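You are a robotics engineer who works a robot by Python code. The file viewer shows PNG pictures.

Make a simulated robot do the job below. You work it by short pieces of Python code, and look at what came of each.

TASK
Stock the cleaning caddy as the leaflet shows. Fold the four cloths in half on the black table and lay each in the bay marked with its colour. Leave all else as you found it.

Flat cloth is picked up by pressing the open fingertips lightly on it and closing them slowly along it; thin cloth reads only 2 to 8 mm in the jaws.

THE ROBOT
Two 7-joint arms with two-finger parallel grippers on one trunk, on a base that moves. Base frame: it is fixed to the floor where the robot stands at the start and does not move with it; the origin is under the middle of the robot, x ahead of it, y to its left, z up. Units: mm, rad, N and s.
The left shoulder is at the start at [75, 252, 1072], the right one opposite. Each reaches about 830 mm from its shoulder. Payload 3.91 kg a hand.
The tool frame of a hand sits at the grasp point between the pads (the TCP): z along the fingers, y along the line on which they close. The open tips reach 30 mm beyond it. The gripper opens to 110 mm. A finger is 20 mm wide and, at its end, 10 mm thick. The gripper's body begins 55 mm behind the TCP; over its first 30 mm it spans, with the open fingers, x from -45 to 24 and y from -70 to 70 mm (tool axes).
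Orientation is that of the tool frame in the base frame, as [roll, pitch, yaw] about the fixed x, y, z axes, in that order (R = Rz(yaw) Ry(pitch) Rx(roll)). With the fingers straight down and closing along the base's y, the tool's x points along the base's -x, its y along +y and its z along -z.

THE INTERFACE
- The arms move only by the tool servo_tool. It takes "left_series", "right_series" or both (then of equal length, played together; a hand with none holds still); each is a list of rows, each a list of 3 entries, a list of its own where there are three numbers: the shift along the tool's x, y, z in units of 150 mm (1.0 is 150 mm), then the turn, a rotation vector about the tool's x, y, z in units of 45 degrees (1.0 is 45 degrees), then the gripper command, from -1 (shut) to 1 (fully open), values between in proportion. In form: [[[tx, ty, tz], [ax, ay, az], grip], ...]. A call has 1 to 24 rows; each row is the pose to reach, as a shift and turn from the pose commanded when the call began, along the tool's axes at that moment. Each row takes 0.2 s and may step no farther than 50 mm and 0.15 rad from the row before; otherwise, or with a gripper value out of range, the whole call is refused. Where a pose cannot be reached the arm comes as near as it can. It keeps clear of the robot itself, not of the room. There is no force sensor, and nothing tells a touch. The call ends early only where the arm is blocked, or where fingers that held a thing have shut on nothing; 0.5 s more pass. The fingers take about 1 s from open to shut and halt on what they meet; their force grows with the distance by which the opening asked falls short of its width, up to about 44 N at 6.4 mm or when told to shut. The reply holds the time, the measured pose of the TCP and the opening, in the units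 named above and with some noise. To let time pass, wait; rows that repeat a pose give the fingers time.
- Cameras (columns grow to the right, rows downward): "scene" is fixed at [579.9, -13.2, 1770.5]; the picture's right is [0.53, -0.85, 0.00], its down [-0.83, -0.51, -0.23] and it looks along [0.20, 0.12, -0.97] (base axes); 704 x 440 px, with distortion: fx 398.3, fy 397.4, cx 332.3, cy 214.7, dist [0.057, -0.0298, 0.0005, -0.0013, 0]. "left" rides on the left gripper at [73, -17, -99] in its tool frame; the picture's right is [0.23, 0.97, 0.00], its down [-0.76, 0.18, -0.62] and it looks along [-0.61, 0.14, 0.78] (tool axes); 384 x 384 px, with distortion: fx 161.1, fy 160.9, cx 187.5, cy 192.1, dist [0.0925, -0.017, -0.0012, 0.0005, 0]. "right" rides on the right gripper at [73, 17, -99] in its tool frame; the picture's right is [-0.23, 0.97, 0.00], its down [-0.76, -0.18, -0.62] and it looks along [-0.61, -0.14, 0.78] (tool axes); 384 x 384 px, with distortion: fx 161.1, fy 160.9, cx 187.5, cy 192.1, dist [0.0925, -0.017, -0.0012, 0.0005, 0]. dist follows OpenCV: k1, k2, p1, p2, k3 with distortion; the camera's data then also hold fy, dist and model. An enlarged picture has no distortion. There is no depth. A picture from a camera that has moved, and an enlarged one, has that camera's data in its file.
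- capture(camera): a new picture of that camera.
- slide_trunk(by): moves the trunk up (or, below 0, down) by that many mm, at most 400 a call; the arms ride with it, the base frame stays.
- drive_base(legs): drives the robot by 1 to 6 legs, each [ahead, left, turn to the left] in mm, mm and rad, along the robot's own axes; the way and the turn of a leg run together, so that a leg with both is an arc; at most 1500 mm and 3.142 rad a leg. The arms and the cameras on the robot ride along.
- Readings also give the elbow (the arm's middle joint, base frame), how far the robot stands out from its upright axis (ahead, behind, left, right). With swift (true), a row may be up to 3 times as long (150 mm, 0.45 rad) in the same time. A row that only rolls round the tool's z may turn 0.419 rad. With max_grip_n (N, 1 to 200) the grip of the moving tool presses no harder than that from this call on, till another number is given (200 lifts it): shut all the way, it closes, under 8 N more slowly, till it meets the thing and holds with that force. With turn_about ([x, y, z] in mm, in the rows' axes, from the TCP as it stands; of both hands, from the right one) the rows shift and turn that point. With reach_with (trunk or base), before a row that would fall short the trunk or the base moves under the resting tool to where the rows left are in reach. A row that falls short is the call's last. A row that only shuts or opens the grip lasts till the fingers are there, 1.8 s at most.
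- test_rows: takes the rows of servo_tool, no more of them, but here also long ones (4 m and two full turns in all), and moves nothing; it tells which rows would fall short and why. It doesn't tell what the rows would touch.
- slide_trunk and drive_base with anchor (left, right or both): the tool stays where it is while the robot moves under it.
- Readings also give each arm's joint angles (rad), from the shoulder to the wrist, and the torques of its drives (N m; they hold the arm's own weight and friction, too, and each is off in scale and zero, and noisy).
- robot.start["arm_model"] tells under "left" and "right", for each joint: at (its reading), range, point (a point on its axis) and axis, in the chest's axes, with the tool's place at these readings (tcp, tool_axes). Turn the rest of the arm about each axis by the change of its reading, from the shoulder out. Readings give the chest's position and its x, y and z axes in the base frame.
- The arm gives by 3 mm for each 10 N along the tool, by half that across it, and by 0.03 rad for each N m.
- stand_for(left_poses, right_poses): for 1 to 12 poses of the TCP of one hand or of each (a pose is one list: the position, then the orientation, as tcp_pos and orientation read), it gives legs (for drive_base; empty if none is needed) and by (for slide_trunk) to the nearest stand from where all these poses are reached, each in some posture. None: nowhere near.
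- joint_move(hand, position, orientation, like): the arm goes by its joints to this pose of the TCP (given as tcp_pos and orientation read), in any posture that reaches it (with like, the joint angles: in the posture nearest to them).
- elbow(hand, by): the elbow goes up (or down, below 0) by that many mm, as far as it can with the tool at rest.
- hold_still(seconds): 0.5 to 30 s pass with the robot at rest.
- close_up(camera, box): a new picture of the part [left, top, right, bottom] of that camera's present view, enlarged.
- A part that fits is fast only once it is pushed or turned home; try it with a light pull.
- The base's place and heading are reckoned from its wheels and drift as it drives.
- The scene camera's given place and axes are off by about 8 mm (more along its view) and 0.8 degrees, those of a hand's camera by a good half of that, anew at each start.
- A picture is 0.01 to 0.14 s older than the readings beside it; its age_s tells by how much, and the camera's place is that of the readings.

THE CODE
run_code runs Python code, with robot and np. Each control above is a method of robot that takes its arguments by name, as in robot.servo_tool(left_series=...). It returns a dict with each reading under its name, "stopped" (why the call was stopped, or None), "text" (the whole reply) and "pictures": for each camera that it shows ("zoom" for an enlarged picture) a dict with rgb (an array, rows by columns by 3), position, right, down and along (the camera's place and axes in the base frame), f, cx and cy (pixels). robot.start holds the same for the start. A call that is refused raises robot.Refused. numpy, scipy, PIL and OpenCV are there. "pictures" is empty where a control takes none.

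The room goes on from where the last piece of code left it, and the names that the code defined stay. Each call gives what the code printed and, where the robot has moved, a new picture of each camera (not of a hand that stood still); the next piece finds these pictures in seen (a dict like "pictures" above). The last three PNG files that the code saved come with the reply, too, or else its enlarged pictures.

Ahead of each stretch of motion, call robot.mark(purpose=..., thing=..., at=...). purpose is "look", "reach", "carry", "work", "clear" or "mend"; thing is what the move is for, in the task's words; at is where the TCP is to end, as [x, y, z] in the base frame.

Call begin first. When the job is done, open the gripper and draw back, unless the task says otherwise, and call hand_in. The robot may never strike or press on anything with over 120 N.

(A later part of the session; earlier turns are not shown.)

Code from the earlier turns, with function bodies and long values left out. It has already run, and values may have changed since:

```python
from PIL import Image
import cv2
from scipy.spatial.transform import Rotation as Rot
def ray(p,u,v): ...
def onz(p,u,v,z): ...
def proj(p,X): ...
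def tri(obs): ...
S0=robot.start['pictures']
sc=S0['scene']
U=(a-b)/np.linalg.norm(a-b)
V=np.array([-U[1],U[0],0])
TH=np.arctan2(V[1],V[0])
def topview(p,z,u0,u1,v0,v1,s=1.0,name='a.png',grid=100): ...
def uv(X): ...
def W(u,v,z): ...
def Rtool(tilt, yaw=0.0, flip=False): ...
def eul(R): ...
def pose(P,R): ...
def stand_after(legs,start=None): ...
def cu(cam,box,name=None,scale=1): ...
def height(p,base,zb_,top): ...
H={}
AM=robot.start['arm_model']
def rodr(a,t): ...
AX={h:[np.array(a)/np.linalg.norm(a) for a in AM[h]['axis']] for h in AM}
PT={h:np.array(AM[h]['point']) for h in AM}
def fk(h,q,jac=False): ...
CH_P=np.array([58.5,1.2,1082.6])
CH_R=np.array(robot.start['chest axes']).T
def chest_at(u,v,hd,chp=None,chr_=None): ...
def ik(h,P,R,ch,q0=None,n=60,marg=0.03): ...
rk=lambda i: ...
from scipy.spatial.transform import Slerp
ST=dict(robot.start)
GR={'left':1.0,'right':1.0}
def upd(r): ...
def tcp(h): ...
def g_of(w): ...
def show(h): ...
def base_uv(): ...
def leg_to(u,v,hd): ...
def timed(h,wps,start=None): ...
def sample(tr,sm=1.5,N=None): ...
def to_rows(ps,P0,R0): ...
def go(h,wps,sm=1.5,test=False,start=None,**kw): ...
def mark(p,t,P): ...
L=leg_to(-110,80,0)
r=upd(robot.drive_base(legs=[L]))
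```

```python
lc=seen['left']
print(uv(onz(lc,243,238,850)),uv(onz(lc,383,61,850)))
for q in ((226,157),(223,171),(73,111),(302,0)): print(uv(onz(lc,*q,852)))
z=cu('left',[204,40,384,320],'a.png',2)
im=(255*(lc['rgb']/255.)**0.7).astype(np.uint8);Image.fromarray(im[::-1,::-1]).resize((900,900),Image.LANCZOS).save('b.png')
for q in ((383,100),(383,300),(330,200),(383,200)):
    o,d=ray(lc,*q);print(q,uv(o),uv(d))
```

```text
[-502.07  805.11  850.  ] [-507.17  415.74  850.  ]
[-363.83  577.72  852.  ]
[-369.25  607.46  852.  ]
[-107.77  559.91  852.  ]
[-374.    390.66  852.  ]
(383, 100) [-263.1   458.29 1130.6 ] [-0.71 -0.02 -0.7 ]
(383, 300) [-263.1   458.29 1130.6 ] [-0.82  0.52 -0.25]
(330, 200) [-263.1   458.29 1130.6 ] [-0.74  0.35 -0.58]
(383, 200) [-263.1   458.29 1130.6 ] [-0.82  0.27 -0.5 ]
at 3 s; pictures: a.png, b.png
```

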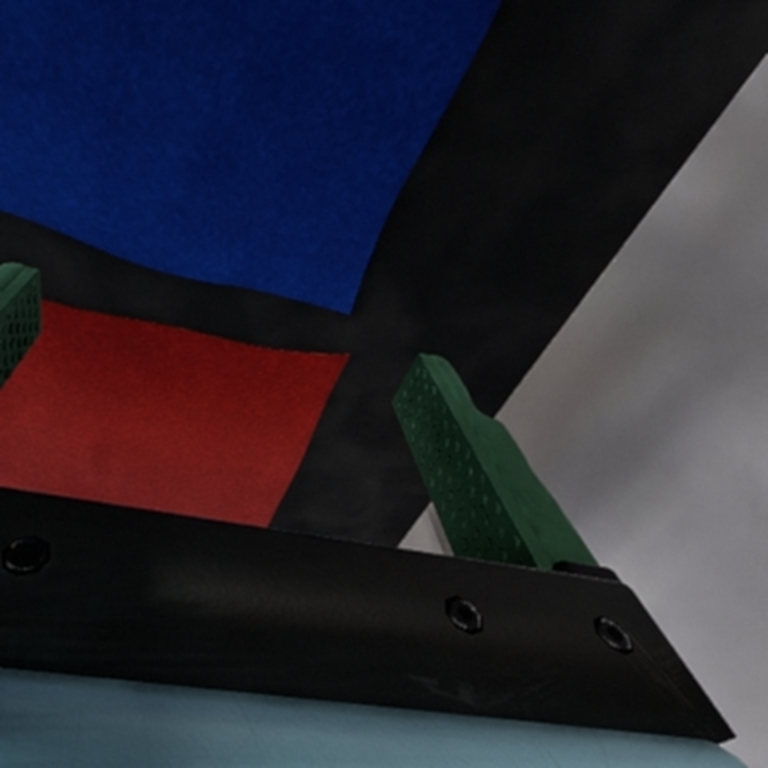

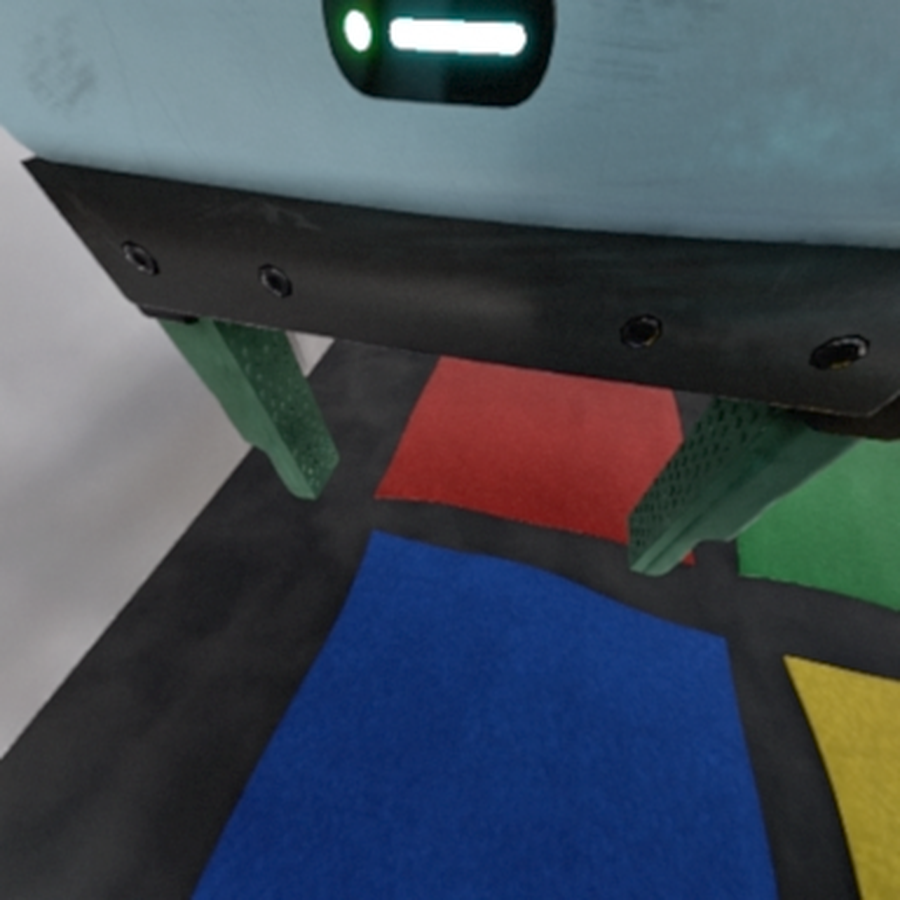

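```python
z=cu('left',[225,205,275,255],'a.png',2)
print({a:b for a,b in z.items() if a!='rgb'})
zz=cu('left',[204,40,384,320])
for q in ((428/2,505/2),(447/2,555/2)):
    o,d=ray(zz,*q);d=uv(d);print(d,np.degrees(np.arctan2(-d[0],d[1])),uv(o)+d*(1085-uv(o)[1])/d[1])
z2=cu('right',[284,100,384,300],'b.png',2)
```

```text
{'position': array([ 127.2,  512.9, 1130.6]), 'right': array([-0.86,  0.52,  0.  ]), 'down': array([0.4 , 0.67, 0.62]), 'along': array([ 0.32,  0.53, -0.78]), 'f': 1255.7, 'cx': -284.1, 'cy': -98.9, 'age_s': 0.02}
[-0.51  0.61 -0.6 ] 39.63286764566497 [-782.16 1085.    517.09]
[-0.54  0.66 -0.52] 39.53458288954795 [-780.35 1085.    633.33]
at 3 s; pictures: a.png, b.png
```

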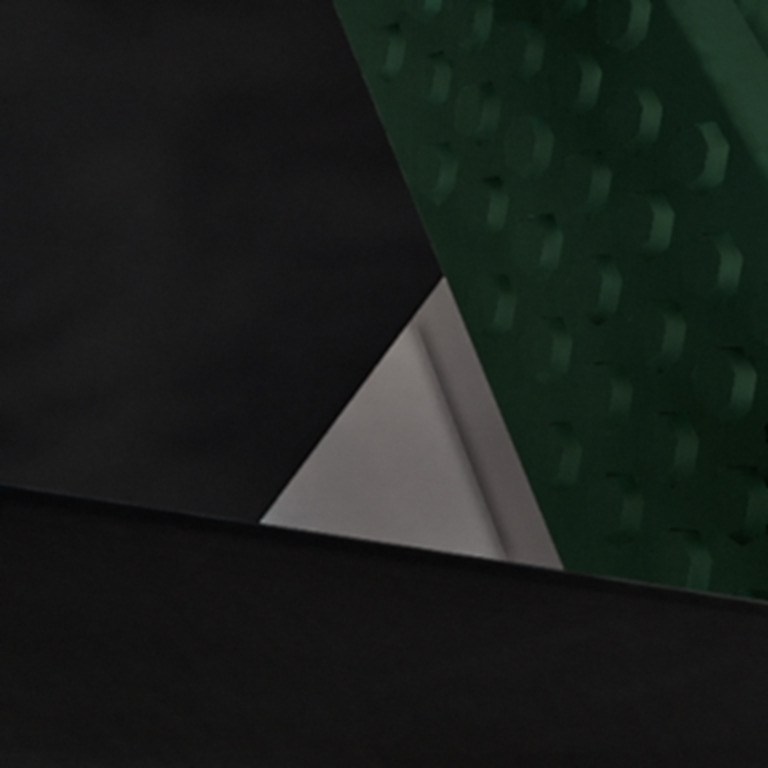

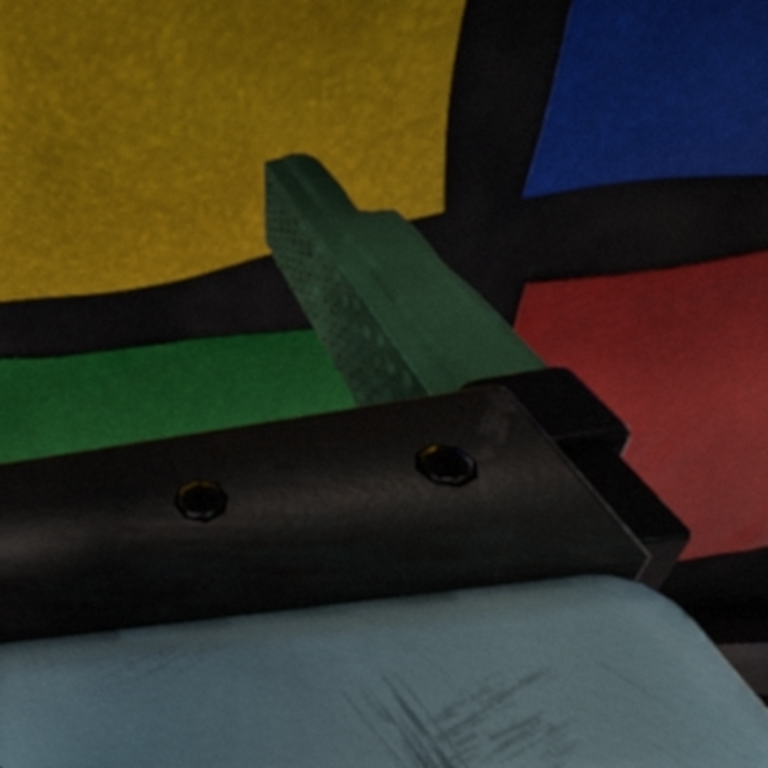

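```python
# from the start picture (robot at origin)
f=704/200
for n,(a,b),zs_ in (('Ltoe out',(232,257),(30,)),('Ltoe in',(297,293),(30,)),('Rtoe in',(403,362),(30,)),('Rtoe out',(466,410),(30,)),('knee out',(153,292),(300,400,500)),('knee in',(237,337),(300,400,500))):
    for z_ in zs_: print(n,onz(sc,170+a/f-0.5,370+(b-221)/f+35,z_) if False else '',end='')
zk=robot.close_up(camera='scene',box=[170,370,370,440])['pictures']['zoom']
print()
for n,(a,b),zs_ in (('Ltoe out',(232,257),(30,)),('Ltoe in',(297,293),(30,)),('Rtoe in',(403,362),(30,)),('Rtoe out',(466,410),(30,)),('knee out',(153,292),(300,400,500)),('knee in',(237,337),(300,400,500))):
    for z_ in zs_: print(n,onz(zk,a,b,z_))
z=cu('scene',[80,340,280,440],'a.png',1.5)
zr2=S0['right']
for q in ((178,153),(176,185),(175,218)):
    o,d=ray(zr2,*q);d=uv(d);o=uv(o);print([ (o+d*(uu-o[0])/d[0]).round(0) for uu in (830,860,880)])
for u in (-300,-350,-400,-450,-500):
  for hand in('right','left'):
    r=robot.stand_for(**{hand+'_poses':[pose(W(u,1000,940),Rtool(np.radians(50),np.radians(5)))]})
    if r['legs'] is None: print(u,hand,None);continue
    x,y,h=stand_after(r['legs'],ST['robot x, y, heading'])
    print(u,hand,r['legs'],r['by'],uv([x,y,0])[:2],round(np.degrees(h-TH),1))
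```

```text
Ltoe out Ltoe in Rtoe in Rtoe out knee out knee out knee out knee in knee in knee in 
Ltoe out [ 99.47 140.39  30.  ]
Ltoe in [107.19  56.34  30.  ]
Rtoe in [110.81 -84.59  30.  ]
Rtoe out [ 107.  -170.8   30. ]
knee out [108.8  162.81 300.  ]
knee out [140.84 150.84 400.  ]
knee out [172.87 138.88 500.  ]
knee in [118.72  72.1  300.  ]
knee in [150.08  66.3  400.  ]
knee in [181.44  60.5  500.  ]
[array([830., 296.,  -7.]), array([860., 308., -75.]), array([ 880.,  316., -121.])]
[array([830., 307., 383.]), array([860., 320., 339.]), array([880., 328., 309.])]
[array([830., 320., 620.]), array([860., 333., 590.]), array([880., 342., 571.])]
-300 right [[0.0, 150.0, 0.0], [0.0, 0.0, 1.047]] 0.0 [-259.19   85.33] 59.2
-300 left [[0.0, 75.0, 0.0], [0.0, 0.0, -1.047]] 0.0 [-184.2    84.24] -60.8
-350 right [[0.0, 150.0, 0.0], [0.0, 0.0, 1.047]] 0.0 [-259.19   85.33] 59.2
-350 left [[75.0, 0.0, 0.0], [0.0, 0.0, -0.524]] 100.0 [-108.12  158.14] -30.9
-400 right [[0.0, 150.0, 0.0], [0.0, 0.0, 1.571]] 0.0 [-259.19   85.33] 89.2
-400 left [[75.0, 75.0, 0.0], [0.0, 0.0, -0.524]] 100.0 [-183.11  159.23] -30.9
-450 right [[0.0, 150.0, 0.0], [0.0, 0.0, 1.571]] 0.0 [-259.19   85.33] 89.2
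-450 left [[75.0, 75.0, 0.0], [0.0, 0.0, -0.524]] 100.0 [-183.11  159.23] -30.9
-500 right [[0.0, 150.0, 0.0], [0.0, 0.0, 1.571]] 0.0 [-259.19   85.33] 89.2
-500 left [[75.0, 75.0, 0.0], [0.0, 0.0, -0.262]] 0.0 [-183.11  159.23] -15.8
at 3 s; pictures: scene, a.png
```

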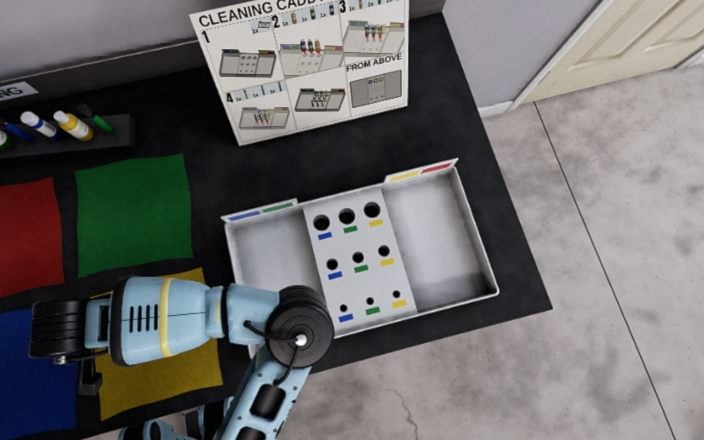

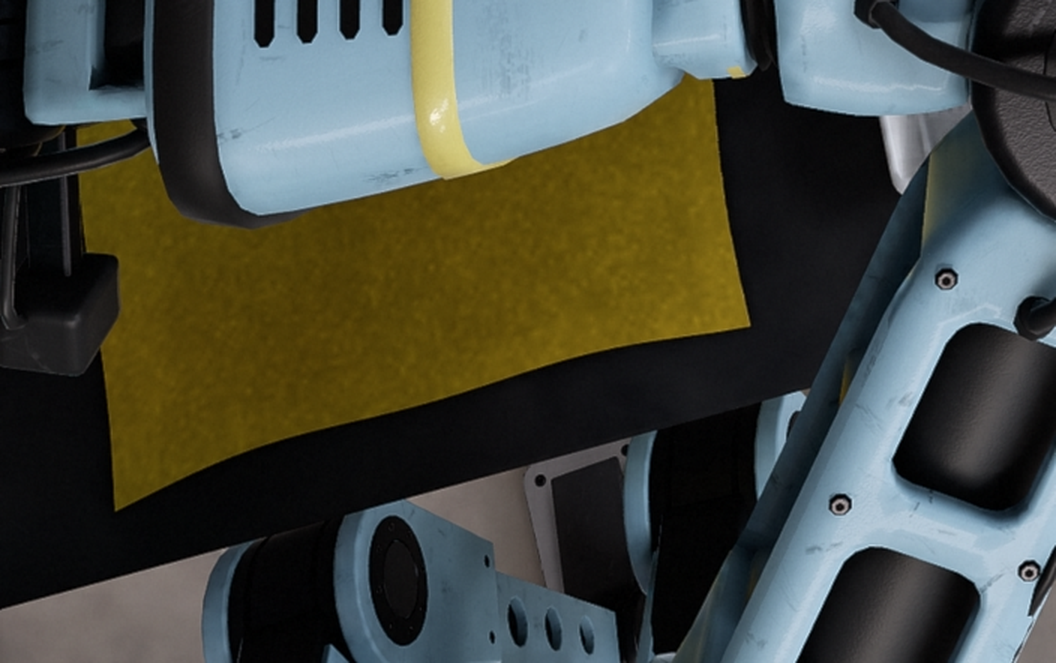

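```python
rng=np.random.default_rng(0)
def sols(h,P,R,ch,n=25):
    rg=np.array(AM[h]['range']);out=[]
    for k in range(n):
        q0=np.clip(np.array(AM[h]['at'])+rng.normal(0,0.9,7),rg[:,0]+.1,rg[:,1]-.1)
        q,e,el=ik(h,P,R,ch,q0,n=50)
        if e<1: out.append((q,el,np.minimum(q-rg[:,0],rg[:,1]-q).min()))
    return out
for su,sv,hd in ((-260,130,30),(-230,118,38)):
    ch=chest_at(su,sv,np.radians(hd));print('stand',su,sv,hd,uv(ch[1]@PT['right'][1]+ch[0]))
    for n,P,yaw in (('i0',W(23,930,945),-7),('i8',W(-457,994,940),10),('By',W(571,585,935),-70),('Bb',W(452,585,935),-70),('Py',W(571,390,945),-88),('Pb',W(452,390,945),-88)):
        s=sols('right',P,Rtool(np.radians(55),np.radians(yaw)),ch)
        s.sort(key=lambda a:a[1][2])
        print(n,len(s))
        for a in s[::max(1,len(s)//4)]: print('    ',a[0],a[1].round(0),round(a[2],2))
```

```text
stand -260 130 30 [ -80.56  320.81 1072.11]
i0 24
     [ 1.19  0.37  0.63  1.72 -0.01 -1.48 -0.13] [-62. 562. 841.] 0.53
     [ 1.53  1.52 -1.    1.72 -2.43  0.98 -2.02] [ 184.  525. 1062.] 0.43
     [ 2.28  1.53 -1.79  1.72 -2.42  0.95 -1.99] [ 184.  525. 1073.] 0.44
     [ 2.7   1.52 -2.23  1.72 -2.41  0.94 -1.97] [ 183.  526. 1080.] 0.26
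i8 25
     [ 1.78 -0.03 -0.12  0.64  2.81  1.   -2.62] [-255.  593.  989.] 0.05
     [ 1.99  0.22 -1.24  0.64 -2.62  0.97 -2.2 ] [-206.  629. 1037.] 0.24
     [ 2.07  0.24 -1.52  0.64 -2.41  0.91 -2.11] [-203.  632. 1056.] 0.45
     [ 2.25  0.19 -2.15  0.64 -1.93  0.75 -1.95] [-213.  627. 1099.] 0.41
     [ 2.3   0.16 -2.33  0.64 -1.78  0.69 -1.93] [-219.  623. 1109.] 0.24
By 20
     [ 2.77  2.32 -1.51  1.29 -2.7   1.12 -2.53] [231. 310. 951.] 0.16
     [ 2.23  2.32 -1.64  1.29 -2.4   0.9  -2.14] [ 250.  277. 1049.] 0.25
     [ 2.13  2.31 -1.66  1.29 -2.35  0.85 -2.08] [ 251.  278. 1069.] 0.25
     [ 1.3   2.22 -1.79  1.29 -2.12  0.38 -1.46] [ 227.  352. 1199.] 0.34
Bb 23
     [ 2.86  2.49 -1.61  1.82 -2.82  1.44 -2.35] [205. 275. 905.] 0.05
     [ 2.64  2.49 -1.63  1.82 -2.71  1.37 -2.17] [222. 250. 950.] 0.08
     [ 2.24  2.46 -1.65  1.82 -2.56  1.2  -1.87] [ 240.  230. 1042.] 0.1
     [ 2.02  2.45 -1.66  1.82 -2.5   1.1  -1.7 ] [ 241.  234. 1094.] 0.12
     [ 1.58  2.42 -1.66  1.82 -2.43  0.87 -1.37] [ 229.  270. 1188.] 0.15
Py 7
     [2.78 1.2  1.26 1.55 2.29 0.69 1.87] [ 162.  541. 1137.] 0.19
     [ 1.39  2.54 -2.01  1.55 -2.3   0.48 -1.2 ] [ 203.  254. 1236.] 0.03
     [ 1.39  2.54 -2.01  1.55 -2.3   0.48 -1.2 ] [ 203.  254. 1236.] 0.03
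     [ 1.39  2.54 -2.01  1.55 -2.3   0.48 -1.2 ] [ 203.  254. 1236.] 0.03
     [ 1.39  2.54 -2.01  1.55 -2.3   0.48 -1.2 ] [ 203.  254. 1236.] 0.03
     [ 1.29  2.49 -2.05  1.55 -2.36  0.41 -1.03] [ 200.  278. 1248.] 0.07
     [ 1.19  2.46 -2.08  1.55 -2.43  0.35 -0.86] [ 198.  301. 1256.] 0.11
Pb 2
     [-0.33  0.3   1.8   2.06 -2.83  1.58 -2.38] [151. 174. 881.] 0.03
     [2.53 0.95 1.46 2.06 2.48 0.89 1.67] [  92.  598. 1142.] 0.38
stand -230 118 38 [ -78.87  331.92 1072.11]
i0 23
     [ 0.78  0.8   0.55  1.77 -2.83  1.43 -2.79] [ 72. 544. 862.] 0.03
     [ 2.93  1.74 -2.31  1.77 -2.47  1.06 -2.1 ] [ 188.  529. 1033.] 0.04
     [ 2.6   1.71 -2.05  1.77 -2.45  1.02 -2.04] [ 190.  529. 1051.] 0.36
     [ 2.31  1.69 -1.79  1.77 -2.44  0.99 -2.  ] [ 190.  530. 1064.] 0.42
     [ 1.91  1.69 -1.43  1.77 -2.43  0.96 -1.95] [ 190.  530. 1078.] 0.43
i8 24
     [ 1.88  0.35 -0.94  0.74 -2.83  1.06 -2.26] [-201.  637. 1012.] 0.03
     [ 1.95  0.39 -1.16  0.74 -2.68  1.03 -2.17] [-194.  643. 1028.] 0.18
     [ 2.1   0.42 -1.6   0.74 -2.39  0.94 -2.02] [-189.  647. 1063.] 0.48
     [ 2.3   0.35 -2.22  0.74 -1.95  0.77 -1.87] [-204.  640. 1110.] 0.35
By 23
     [ 2.88  2.43 -1.31  1.32 -2.82  1.19 -2.7 ] [217. 341. 918.] 0.04
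     [-0.55  0.67  1.71  1.32 -2.63  1.09 -2.46] [236. 300. 965.] 0.23
     [ 2.31  2.49 -1.57  1.32 -2.45  0.95 -2.22] [ 248.  279. 1026.] 0.07
     [ 1.57  2.39 -1.9   1.32 -2.16  0.48 -1.6 ] [ 237.  329. 1181.] 0.17
     [ 1.27  2.31 -2.    1.32 -2.22  0.28 -1.21] [ 218.  381. 1217.] 0.26
Bb 7
     [ 1.16  0.76  1.82  1.85 -0.46 -1.34 -0.52] [ 45. 580. 886.] 0.67
     [-0.43  2.26 -1.63  1.85 -0.67 -0.69 -1.6 ] [  43.  624. 1178.] 0.31
     [ 1.43  2.54 -1.79  1.85 -2.45  0.74 -1.16] [ 214.  305. 1232.] 0.03
     [ 1.43  2.54 -1.79  1.85 -2.46  0.74 -1.15] [ 213.  305. 1232.] 0.03
     [ 1.43  2.54 -1.79  1.85 -2.46  0.74 -1.15] [ 213.  305. 1232.] 0.03
     [ 1.34  2.52 -1.8   1.85 -2.47  0.69 -1.06] [ 206.  321. 1246.] 0.05
     [ 1.31  2.51 -1.8   1.85 -2.48  0.68 -1.03] [ 204.  326. 1250.] 0.05
Py 8
     [ 2.94  1.34  1.01  1.56 -0.83 -0.76 -1.24] [ 166.  554. 1121.] 0.03
     [ 1.24  2.54 -2.26  1.56 -2.55  0.31 -0.71] [ 196.  318. 1261.] 0.03
     [ 1.24  2.54 -2.26  1.56 -2.55  0.31 -0.71] [ 196.  318. 1261.] 0.03
     [ 1.18  2.5  -2.29  1.56 -2.68  0.28 -0.51] [ 195.  337. 1264.] 0.07
Pb 10
     [-0.33  0.18  1.92  2.07 -2.83  1.58 -2.43] [146. 184. 874.] 0.03
     [ 2.01  1.11  1.69  2.07 -0.64 -1.1  -1.21] [  94.  618. 1055.] 0.44
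     [2.71 1.09 1.28 2.07 2.49 0.9  1.62] [ 101.  603. 1151.] 0.26
     [2.9  1.06 1.18 2.07 2.51 0.84 1.51] [ 103.  591. 1178.] 0.07
     [ 2.94  1.05  1.16  2.07 -0.63 -0.83 -1.66] [ 104.  588. 1184.] 0.03
at 3 s; pictures: none, as the robot has not moved
```

```python
def best(h,P,R,ch,zmin=990):
    rg=np.array(AM[h]['range']);b=None
    for q0 in ([2.2,1.5,-1.7,1.5,-2.3,.9,-2],[1.4,2.2,-1.8,1.4,-2.2,.5,-1.3],[2.1,.4,-1.6,.8,-2.3,.9,-2],[1.8,2.2,-1.7,1.5,-2.3,.8,-1.7],[1.1,2.1,-2,1.5,-2.2,.3,-1]):
        q,e,el=ik(h,P,R,ch,q0,n=40,marg=0.0)
        m=np.minimum(q-rg[:,0],rg[:,1]-q).min() if e<1 else -e/100
        if el[2]>zmin and (b is None or m>b[0]): b=(m,q,el)
    return b or (-9,None,None)
for su,sv,hd in ((-260,130,30),(-290,130,30),(-270,138,25),(-300,138,25),(-280,148,20),(-200,160,10),(-120,160,0)):
    ch=chest_at(su,sv,np.radians(hd));o=[]
    for n,P,yaw in (('i0',W(23,930,945),-7),('i3',W(-157,954,945),0),('i6',W(-337,978,940),10),('i8',W(-457,994,940),12),('By',W(571,585,935),-80),('Bb',W(452,585,935),-80),('Ty',W(571,487,945),-85),('Tb',W(452,487,945),-85),('Py',W(571,390,945),-85),('Pb',W(452,390,945),-85)):
        b=best('right',P,Rtool(np.radians(55),np.radians(yaw)),ch)
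        o.append('%s %.2f'%(n,b[0]))
    print(su,sv,hd,' | '.join(o))
```

```text
-260 130 30 i0 0.44 | i3 0.40 | i6 0.46 | i8 0.58 | By 0.42 | Bb 0.22 | Ty 0.26 | Tb 0.04 | Py 0.07 | Pb -0.07
-290 130 30 i0 0.49 | i3 0.41 | i6 0.46 | i8 0.55 | By 0.51 | Bb 0.25 | Ty 0.35 | Tb 0.08 | Py 0.16 | Pb 0.00
-270 138 25 i0 0.45 | i3 0.41 | i6 0.48 | i8 0.47 | By 0.44 | Bb 0.30 | Ty 0.29 | Tb 0.09 | Py 0.12 | Pb 0.00
-300 138 25 i0 0.48 | i3 0.42 | i6 0.48 | i8 0.58 | By 0.52 | Bb 0.32 | Ty 0.37 | Tb 0.13 | Py 0.20 | Pb 0.00
-280 148 20 i0 0.45 | i3 0.42 | i6 0.49 | i8 0.15 | By 0.52 | Bb 0.40 | Ty 0.32 | Tb 0.15 | Py 0.17 | Pb 0.00
-200 160 10 i0 0.42 | i3 0.44 | i6 -0.03 | i8 -0.74 | By 0.52 | Bb 0.47 | Ty 0.40 | Tb 0.25 | Py 0.13 | Pb 0.06
-120 160 0 i0 0.44 | i3 0.19 | i6 -0.86 | i8 -1.71 | By 0.40 | Bb 0.11 | Ty 0.42 | Tb 0.12 | Py 0.22 | Pb -0.30
at 3 s; pictures: none, as the robot has not moved
```

```python
def best(h,P,R,ch,zmin=990):
    rg=np.array(AM[h]['range']);b=None
    for q0 in ([2.2,1.5,-1.7,1.5,-2.3,.9,-2],[1.4,2.2,-1.8,1.4,-2.2,.5,-1.3],[2.1,.4,-1.6,.8,-2.3,.9,-2],[2.3,.1,-1.6,1.5,-1.5,.8,-2],[2.3,.2,-1.7,1.5,-1,1,-2],[2.2,1.2,-1.6,.8,-1.8,.7,-2]):
        q,e,el=ik(h,P,R,ch,q0,n=40,marg=0.0)
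        m=np.minimum(q-rg[:,0],rg[:,1]-q).min() if e<1 else -e/100
        if el[2]>zmin and (b is None or m>b[0]): b=(m,q,el)
    return b or (-9,None,None)
for su,sv,hd in ((70,110,-44),(30,110,-44),(100,122,-35),(60,122,-35),(100,130,-30),(20,80,-60)):
    ch=chest_at(su,sv,np.radians(hd));o=[]
    print('stand',su,sv,hd,uv(ch[1]@PT['left'][1]+ch[0]))
    for n,P,yaw in (('i0',W(23,930,945),-7),('i3',W(-157,954,945),0),('i8',W(-457,994,940),10),('By',W(571,585,935),-75),('Bb',W(452,585,935),-75),('Ty',W(571,487,945),-80),('Tb',W(452,487,945),-80),('Py',W(571,390,945),-85),('Pb',W(452,390,945),-85)):
        b=best('left',P,Rtool(np.radians(55),np.radians(yaw)),ch)
        o.append('%s %.2f'%(n,b[0]))
        if su==70: print('   ',n,b[1],b[2])
    print(' | '.join(o))
```

```text
stand 70 110 -44 [ -59.67  340.22 1072.11]
    i0 [ 2.55  1.48 -2.09  1.82 -2.46  1.04 -1.85] [-255.55  610.75 1082.67]
    i3 [ 1.08  1.88 -0.88  1.7  -2.33  0.63 -1.84] [-309.41  547.86 1150.73]
    i8 [ 0.12  1.89 -1.03  0.69 -2.27 -0.44 -1.16] [-259.4   599.63 1139.07]
    By [ 2.28  0.25 -1.89  1.43 -2.24  0.64 -2.02] [ 128.07  613.42 1114.42]
    Bb [ 2.12  0.62 -1.65  1.92 -2.42  0.88 -2.04] [  18.41  665.12 1067.92]
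    Ty [ 2.34  0.16 -1.9   1.58 -2.32  0.73 -1.84] [ 150.69  592.22 1134.7 ]
    Tb [ 2.18  0.49 -1.69  2.07 -2.48  1.01 -1.87] [  59.25  652.22 1085.64]
    Py [ 2.2   0.05 -1.7   1.66 -2.41  0.93 -1.89] [ 180.22  571.9  1093.26]
    Pb [ 2.42  0.25 -1.89  2.15 -2.52  1.   -1.51] [ 121.05  607.83 1158.12]
i0 0.40 | i3 0.54 | i8 0.59 | By 0.62 | Bb 0.44 | Ty 0.54 | Tb 0.38 | Py 0.45 | Pb 0.34
stand 30 110 -44 [ -99.67  340.22 1072.11]
i0 0.40 | i3 0.49 | i8 0.56 | By 0.55 | Bb 0.47 | Ty 0.49 | Tb 0.42 | Py 0.36 | Pb 0.39
stand 100 122 -35 [ -64.09  329.1  1072.11]
i0 0.42 | i3 0.54 | i8 0.52 | By 0.52 | Bb 0.46 | Ty 0.44 | Tb 0.40 | Py 0.32 | Pb 0.35
stand 60 122 -35 [-104.09  329.1  1072.11]
i0 0.43 | i3 0.48 | i8 -0.02 | By 0.39 | Bb 0.50 | Ty 0.33 | Tb 0.43 | Py 0.22 | Pb 0.39
stand 100 130 -30 [ -81.51  322.01 1072.11]
i0 0.44 | i3 0.52 | i8 -0.14 | By 0.38 | Bb 0.49 | Ty 0.32 | Tb 0.42 | Py 0.20 | Pb 0.37
stand 20 80 -60 [ -41.19  337.04 1072.11]
i0 0.44 | i3 0.48 | i8 0.34 | By 0.58 | Bb 0.43 | Ty 0.51 | Tb 0.38 | Py 0.47 | Pb 0.30
at 3 s; pictures: none, as the robot has not moved
```

```python
L=leg_to(50,105,-44);print(L)
mark('reach','yellow bottle',W(235,552,1032))
r=upd(robot.drive_base(legs=[L]));print(base_uv());show('left');show('right');print(ST['chest position'],ST['chest axes'])
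```

```text
[82.85741071049884, -142.18648637268424, -0.7533908132924814]
(np.float64(56.757356733437796), np.float64(101.91831266574854), np.float64(-43.29005869360621))
left uvz [ 235.51  551.28 1031.6 ] tilt 0.1 yaw -43.1 yz 0.002 grip 110.0 q [ 2.52  0.74 -1.59  1.95 -1.21  1.7  -1.91] elbow [ -53.  649. 1174.] t 5.1
right uvz [ 456.06  261.52 1002.2 ] tilt 0.6 yaw -43.5 yz -0.010 grip 110.0 q [ 2.42  0.82 -1.49  2.2  -1.23  1.7  -1.74] elbow [ 615.    3. 1146.] t 5.1
[169.3, 39.6, 1082.7] [[0.8505, 0.0409, -0.5243], [-0.0483, 0.9988, -0.0004], [0.5237, 0.0257, 0.8515]]
at 5 s; pictures: scene, right, left
```

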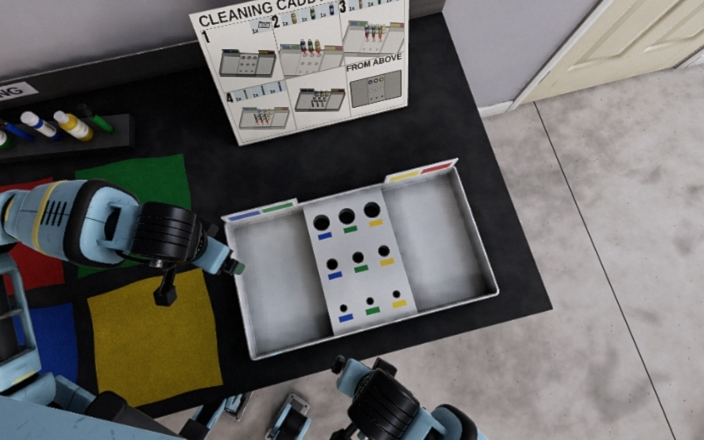

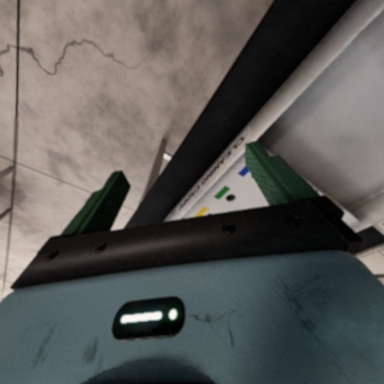

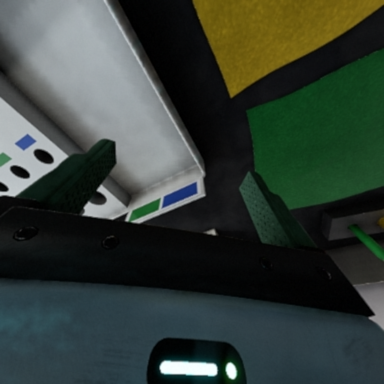

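```python
def go2(wl,wr,sm=1.5,test=False,starts=None,**kw):
    sts=starts or {'left':tcp('left'),'right':tcp('right')}
    trs={'left':timed('left',wl,sts['left']),'right':timed('right',wr,sts['right'])}
    N=int(np.ceil(max(t[0][-1] for t in trs.values())+sm-1e-6))
    ps={h:sample(trs[h],sm,N) for h in trs}
    if test:
        idx=np.linspace(0,N-1,min(N,24)).round().astype(int)
        r=robot.test_rows(**{h+'_series':to_rows([ps[h][i] for i in idx],*sts[h]) for h in ps});print(N,'rows;',r['text'][:700]);return r
    for k in range(0,N,24):
        r=upd(robot.servo_tool(**{h+'_series':to_rows(ps[h][k:k+24],*sts[h]) for h in ps},**kw))
        for h in ps:
            l=ps[h][k:k+24][-1];GR[h]=l[2];sts[h]=l[:2]
        if r['stopped']:break
    show('left');show('right');return r
def RT(t,y): return Rtool(np.radians(t),np.radians(y))
wl=[dict(P=W(-45,800,985),R=RT(55,-3),w=50)]
wr=[dict(P=W(590,240,1010),R=RT(48,15))]
go2(wl,wr,test=True);
```

```text
12 rows; right hand would fall short: row 10, 11, 12 (row 10: joint 7 at its end (1 is at the shoulder); short by 13.0 mm and 0.122 rad; another posture of the arm reaches the last pose; with reach_with the robot looks for a place from which the rows are in reach)
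at 5 s; pictures: scene
```

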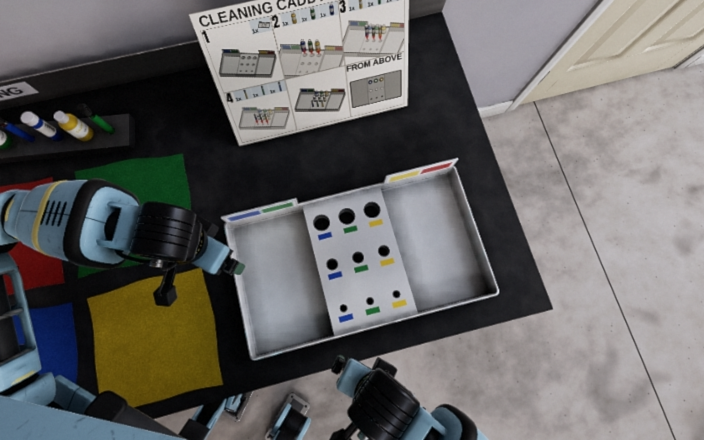

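```python
for t,y,P in ((48,-5,W(570,240,1010)),(48,-15,W(580,240,1010)),(55,-10,W(580,240,1000))):
    wr=[dict(P=P,R=RT(t,y))]
    go2(wl,wr,test=True)
    print(uv(P+RT(t,y)@np.array([73,17,-99])))
```

```text
11 rows; every row is in reach
[ 542.4   119.53 1021.99]
11 rows; every row is in reach
[ 531.9   126.15 1021.99]
11 rows; every row is in reach
[541.91 121.85 996.99]
at 5 s; pictures: scene
```

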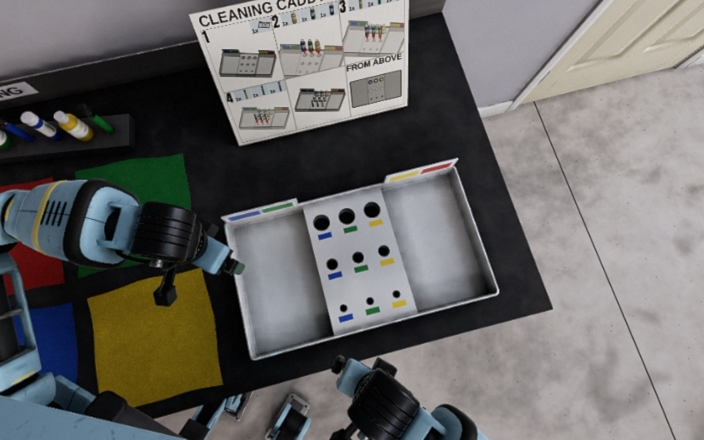

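```python
wr=[dict(P=W(570,240,1010),R=RT(50,-5))]
mark('reach','yellow bottle',wl[0]['P'])
go2(wl,wr)
```

```text
left uvz [-43.82 800.35 984.6 ] tilt 55.0 yaw -3.2 yz -0.000 grip 49.3 q [ 2.47  1.77 -1.8   2.31 -2.46  1.39 -1.86] elbow [-339.  537. 1053.] t 8.0
right uvz [ 571.16  239.42 1010.5 ] tilt 50.0 yaw -4.9 yz -0.004 grip 110.0 q [ 2.2   1.52 -1.42  2.37 -1.6   0.87 -2.89] elbow [ 562. -209. 1080.] t 8.0
at 8 s; pictures: scene, right, left
```

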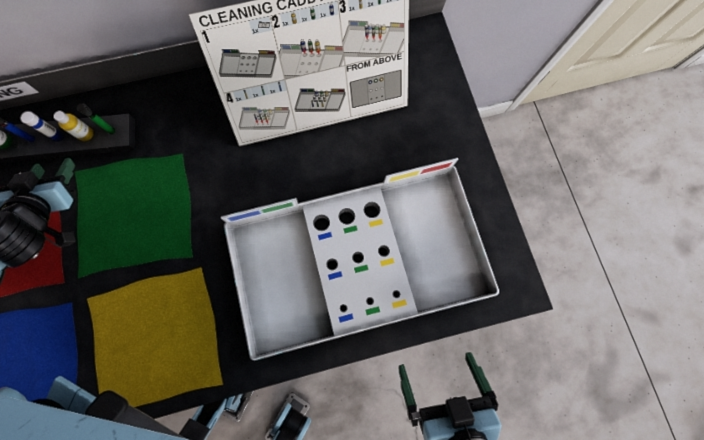

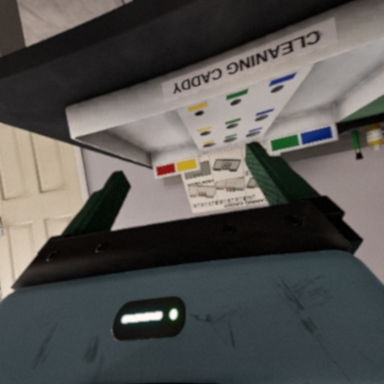

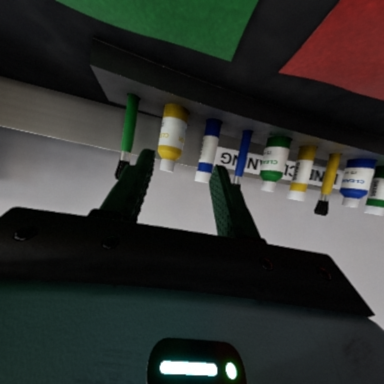

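```python
def shoot(cam,pts,zoom=5.5,pad=3):
    """mosaic of enlarged pictures covering the 3D points -> one pinhole picture"""
    c=robot.capture(camera=cam)['pictures'][cam];Hh,Ww=c['rgb'].shape[:2]
    px=proj(c,pts);x0,y0=np.maximum(px.min(0)-pad,0);x1,y1=np.minimum(px.max(0)+pad,[Ww,Hh])
    tw,th=Ww/zoom,Hh/zoom
    nx=max(1,int(np.ceil((x1-x0-tw)/(tw*.85)))+1);ny=max(1,int(np.ceil((y1-y0-th)/(th*.85)))+1)
    xs=np.linspace(x0,x1-tw,nx) if nx>1 else [np.clip((x0+x1-tw)/2,0,Ww-tw)];ys=np.linspace(y0,y1-th,ny) if ny>1 else [np.clip((y0+y1-th)/2,0,Hh-th)]
    T=[cu(cam,[x,y,min(x+tw,Ww),min(y+th,Hh)]) for x in xs for y in ys]
    al=T+[c]
    M=np.mean([[t['right'],t['down'],t['along']] for t in al],0);a,_,b=np.linalg.svd(M);M=a@b
    f=c['f']*zoom
    lo=np.min([[-t['cx']/t['f'],-t['cy']/t['f']] for t in T],0);hi=np.max([[(t['rgb'].shape[1]-t['cx'])/t['f'],(t['rgb'].shape[0]-t['cy'])/t['f']] for t in T],0)
    w_,h_=((hi-lo)*f).astype(int);acc=np.zeros((h_,w_,3),np.float32);wt=np.zeros((h_,w_),np.float32)
    for t in T:
        s=f/t['f'];A=np.array([[s,0,-lo[0]*f-s*t['cx']],[0,s,-lo[1]*f-s*t['cy']]])
        hh,ww=t['rgb'].shape[:2];m=np.minimum.outer(np.minimum(np.arange(hh),np.arange(hh)[::-1]),np.minimum(np.arange(ww),np.arange(ww)[::-1])).astype(np.float32).clip(0,20)
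        mw=cv2.warpAffine(m,A,(w_,h_));acc+=cv2.warpAffine(t['rgb'].astype(np.float32),A,(w_,h_),flags=cv2.INTER_CUBIC)*mw[...,None];wt+=mw
    rgb=(acc/np.maximum(wt,1e-6)[...,None]).clip(0,255).astype(np.uint8)
    return dict(rgb=rgb,position=np.mean([t['position'] for t in al],0),right=M[0],down=M[1],along=M[2],f=f,cx=-lo[0]*f,cy=-lo[1]*f,n=len(T))
def plane(p,O,ex,ey,xr,yr,s=4,grid=10,gamma=0.7,lab=(0,0)):
    xs=np.arange(xr[0],xr[1],1/s);ys=np.arange(yr[1],yr[0],-1/s);xx,yy=np.meshgrid(xs,ys)
    X=O+xx[...,None]*ex+yy[...,None]*ey
    if 'dist' in p: px=proj(p,X.reshape(-1,3)).reshape(xx.shape+(2,))
    else:
        c=(X-p['position'])@np.array([p['right'],p['down'],p['along']]).T;px=c[...,:2]/c[...,2:]*p['f']+[p['cx'],p['cy']]
    px=px.astype(np.float32)
    im=cv2.remap(np.ascontiguousarray(p['rgb']),px[...,0],px[...,1],cv2.INTER_CUBIC)
    im=(255*(im/255.)**gamma).astype(np.uint8)
    if grid:
        for g in np.arange(np.ceil((xr[0]+lab[0])/grid)*grid,xr[1]+lab[0],grid):
            x=int(round((g-lab[0]-xr[0])*s));x=min(x,im.shape[1]-1);im[::3,x]=(255,0,255);cv2.putText(im,str(int(g)),(x+2,10),0,0.33,(255,255,0),1)
        for g in np.arange(np.ceil((yr[0]+lab[1])/grid)*grid,yr[1]+lab[1],grid):
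            y=min(int(round((yr[1]+lab[1]-g)*s)),im.shape[0]-1);im[y,::3]=(255,0,255);cv2.putText(im,str(int(g)),(2,y-2),0,0.33,(255,255,0),1)
    return im
def save(im,n): Image.fromarray(im).save(n)
Z=np.array([0,0,1.])
pts=[W(u,v,z) for u,v in ((90,880),(90,970),(-500,950),(-500,1030)) for z in (845,1010)]
pr=shoot('left',pts,zoom=3.5);print(pr['n'],pr['rgb'].shape,uv(pr['position']))
save(plane(pr,W(0,0,878),U,V,(-520,120),(860,1060),s=2,grid=20),'a.png')
ru=(60*U-8*V)/np.hypot(60,8)
save(plane(pr,W(23,930,0),ru,Z,(-520,80),(840,1020),s=2.2,grid=20),'b.png')
```

```text
12 (745, 1066, 3) [-34.49 676.31 981.2 ]
at 8 s; pictures: a.png, b.png
```

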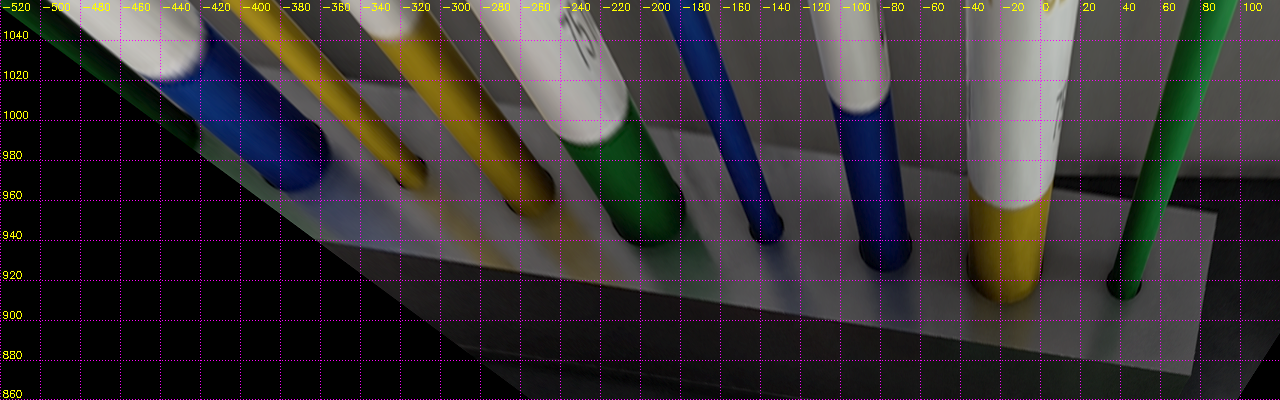

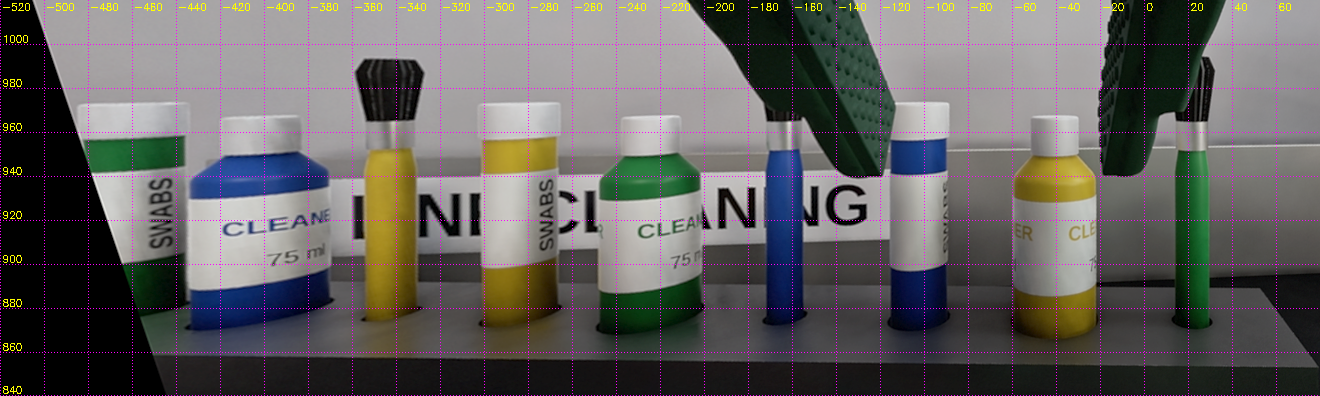

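```python
def toolpose_from_cam(p,h):
    sy=-1 if h=='left' else 1
    Rm=np.array([[0.2267*-sy,0.974,0],[-0.7607,-0.177*sy,-0.6245],[-0.6083,-0.1416*sy,0.781]])
    return Rm
P,R=tcp('left')
pts=[P+R@np.array([x,y,z]) for x in(-12,12) for y in(-48,48) for z in(-30,36)]
pf=shoot('left',pts,zoom=6)
print(pf['n'],R.T@(pf['position']-P),R.T@pf['right']*1000,R.T@pf['down']*1000,R.T@pf['along']*1000)
# plane x=+10 (the finger faces toward the camera)
save(plane(pf,P+R[:,0]*10,R[:,1],R[:,2],(-55,55),(-35,45),s=9,grid=5,gamma=0.5),'a.png')
save(plane(pf,P-R[:,0]*10,R[:,1],R[:,2],(-55,55),(-35,45),s=9,grid=5,gamma=0.5),'b.png')
print(ST['left_grip_width'])
```

```text
6 [ 73.51 -16.31 -99.07] [227.26 973.83   0.15] [-760.44  177.56 -624.66] [-608.34  141.85  780.9 ]
49.3
at 8 s; pictures: a.png, b.png
```

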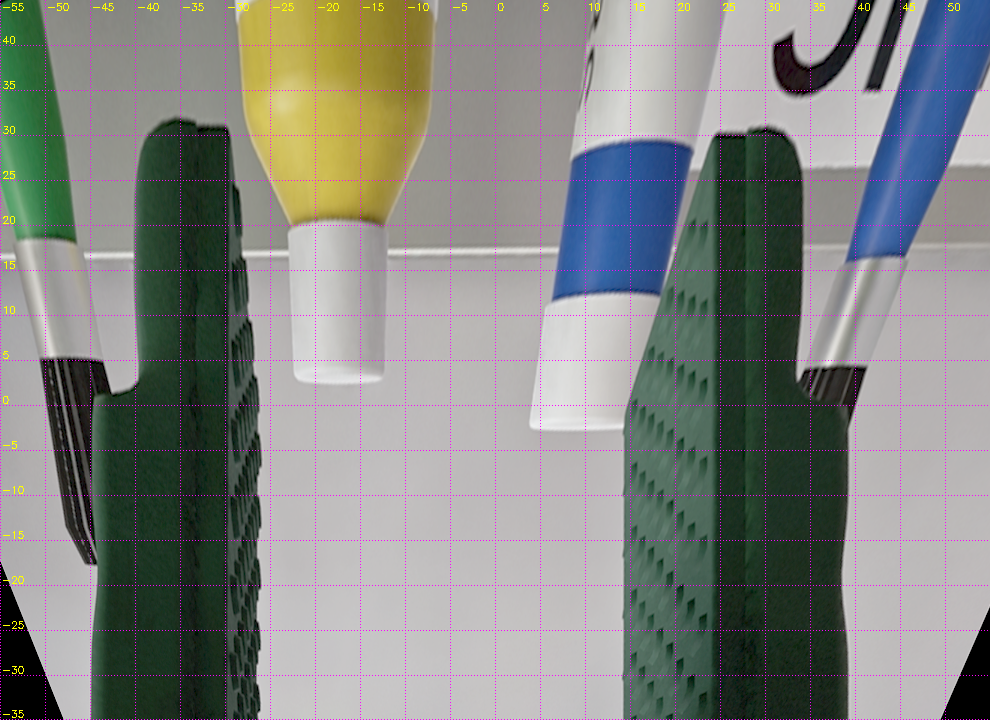

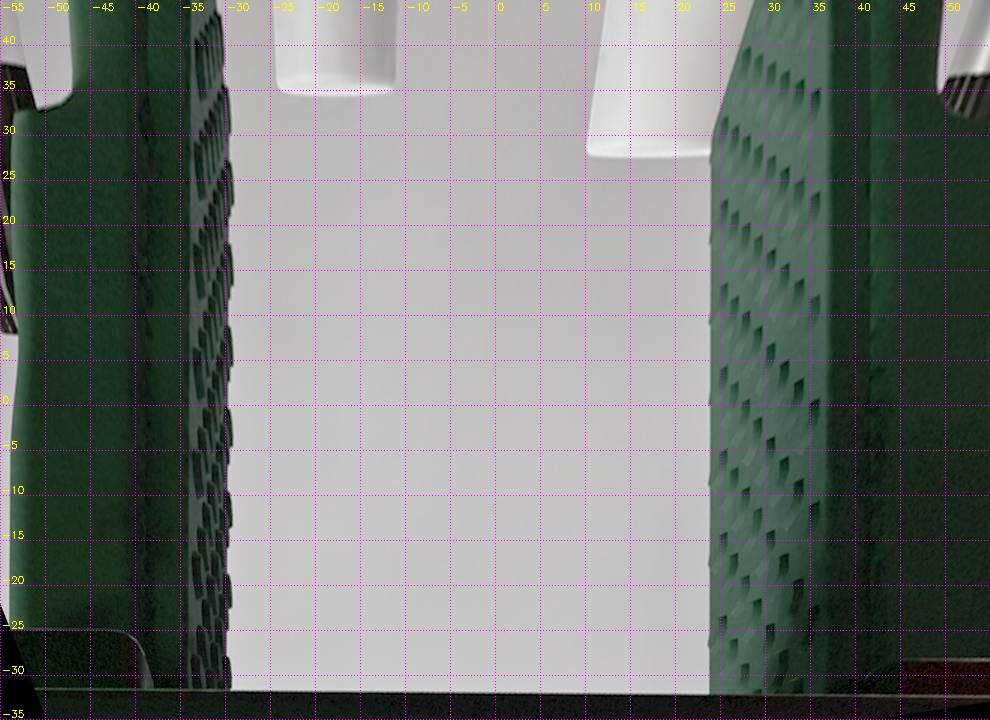

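```python
from scipy.ndimage import map_coordinates,gaussian_filter1d
CAMFIX={'left':np.array([0,2.7,0.]),'right':np.zeros(3)}
def look(cam,pts,zoom=6):
    p=shoot(cam,pts,zoom)
    if cam in CAMFIX: p['position']=p['position']+tcp(cam)[1]@CAMFIX[cam]
    return p
def pix(p,X):
    c=(np.asarray(X)-p['position'])@np.array([p['right'],p['down'],p['along']]).T;return c[...,:2]/c[...,2:]*p['f']+[p['cx'],p['cy']]
def samp(p,X):
    q=pix(p,X).astype(np.float32);return cv2.remap(p['rgb'].astype(np.float32),q[...,0],q[...,1],cv2.INTER_LINEAR)
def fit_cyl(p,C,r,z0,z1,win=5):
    C=np.array([C[0],C[1],0.]);d=C-p['position'];d[2]=0;D=np.linalg.norm(d);d/=D;e=np.array([d[1],-d[0],0])
    zs=np.linspace(z0,z1,15);xs=np.arange(-r-win-2,r+win+2,0.1)
    im=samp(p,C+xs[None,:,None]*e+zs[:,None,None]*Z)**0.6
    g=np.linalg.norm(gaussian_filter1d(im,3,axis=1,order=1),axis=2);L=[]
    for s in(-1,1):
        m=np.abs(xs-s*r)<win;x=xs[m][g[:,m].argmax(1)];L.append(x)
    aL,aR=np.arctan(L[0]/D),np.arctan(L[1]/D);mid=D*np.tan((aL+aR)/2);rad=D*np.sin((aR-aL)/2)
    ok=(np.abs(rad-np.median(rad))<0.3);k=np.polyfit(zs[ok]-zs.mean(),mid[ok],1) if ok.sum()>3 else (np.nan,np.median(mid))
    return dict(C=C+e*k[1],off=round(float(k[1]),2),r=round(float(np.median(rad)),2),lean=round(float(np.degrees(k[0])),2),n=int(ok.sum()),D=round(float(D),1),e=e,d=d)
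def boxpts(C,r,z0,z1): return [np.array([C[0]+a,C[1]+b,z]) for a in(-r,r) for b in(-r,r) for z in(z0,z1)]
def sideview(p,C,hw,z0,z1,s=5,grid=10,gamma=0.6):
    C=np.array([C[0],C[1],0.]);d=C-p['position'];d[2]=0;d/=np.linalg.norm(d);e=np.array([d[1],-d[0],0])
    return plane(p,C,e,Z,(-hw,hw),(z0,z1),s=s,grid=grid,gamma=gamma)
def topv(p,C,z,hw,s=8,grid=10,circ=(),gamma=0.6):
    c=uv(C);im=plane(p,W(c[0],c[1],z),U,V,(-hw,hw),(-hw,hw),s=s,grid=grid,lab=(c[0],c[1]),gamma=gamma)
    for Cc,r in circ:
        k=uv(Cc)
        for a in np.arange(0,6.28,0.12): cv2.circle(im,(int(round((k[0]+r*np.cos(a)-c[0]+hw)*s)),int(round((hw-(k[1]+r*np.sin(a)-c[1]))*s))),1,(255,0,0),-1)
    return im
def hcat(ims):
    h=max(i.shape[0] for i in ims);return np.hstack([np.pad(i,((0,h-i.shape[0]),(0,4),(0,0))) for i in ims])
KIND={'B':dict(r=18,rh=19.2,zg=924,w=44,zf=(892,905)),'T':dict(r=12,rh=13.2,zg=939,w=34,zf=(885,915)),'P':dict(r=7.4,rh=8.7,zg=935,w=28,zf=(885,915))}
RK=[np.array([39.3-59.5*i,918+9.15*i]) for i in range(9)]
def hor(R): d=R[:,2].copy();d[2]=0;return d/np.linalg.norm(d)
def grasp_pose(C,k,R): return np.array([C[0],C[1],KIND[k]['zg']])-10*R[:,2]
def rack_look(C,k):
    K=KIND[k];p=look('left',boxpts(C,K['rh']+10,868,975),zoom=4.5)
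    f=fit_cyl(p,C,K['r'],*K['zf']);print({a:b for a,b in f.items() if a not in'Ced'},'->',uv(f['C']))
    save(hcat([sideview(p,f['C'],35,860,980),topv(p,f['C'],878,30,s=10,circ=[(f['C'],K['rh'])])]),'a.png');return p,f
k='B';C=W(*RK[1],0);Rg=RT(55,-8);G=grasp_pose(C,k,Rg)
mark('reach','yellow bottle',G)
go('left',[dict(P=G-50*hor(Rg)+4*Z,R=Rg,w=KIND[k]['w'],s=35)])
p,f=rack_look(C,k)
```

```text
left uvz [-28.14 869.54 933.6 ] tilt 54.8 yaw -7.8 yz 0.001 grip 43.4 q [ 2.36  1.66 -1.88  2.04 -2.52  1.09 -1.87] elbow [-316.  563. 1063.] t 9.5
{'off': -1.2, 'r': 18.21, 'lean': 2.83, 'n': 11, 'D': 182.3} -> [-21.4  927.23   0.  ]
at 10 s; pictures: scene, left, a.png
```

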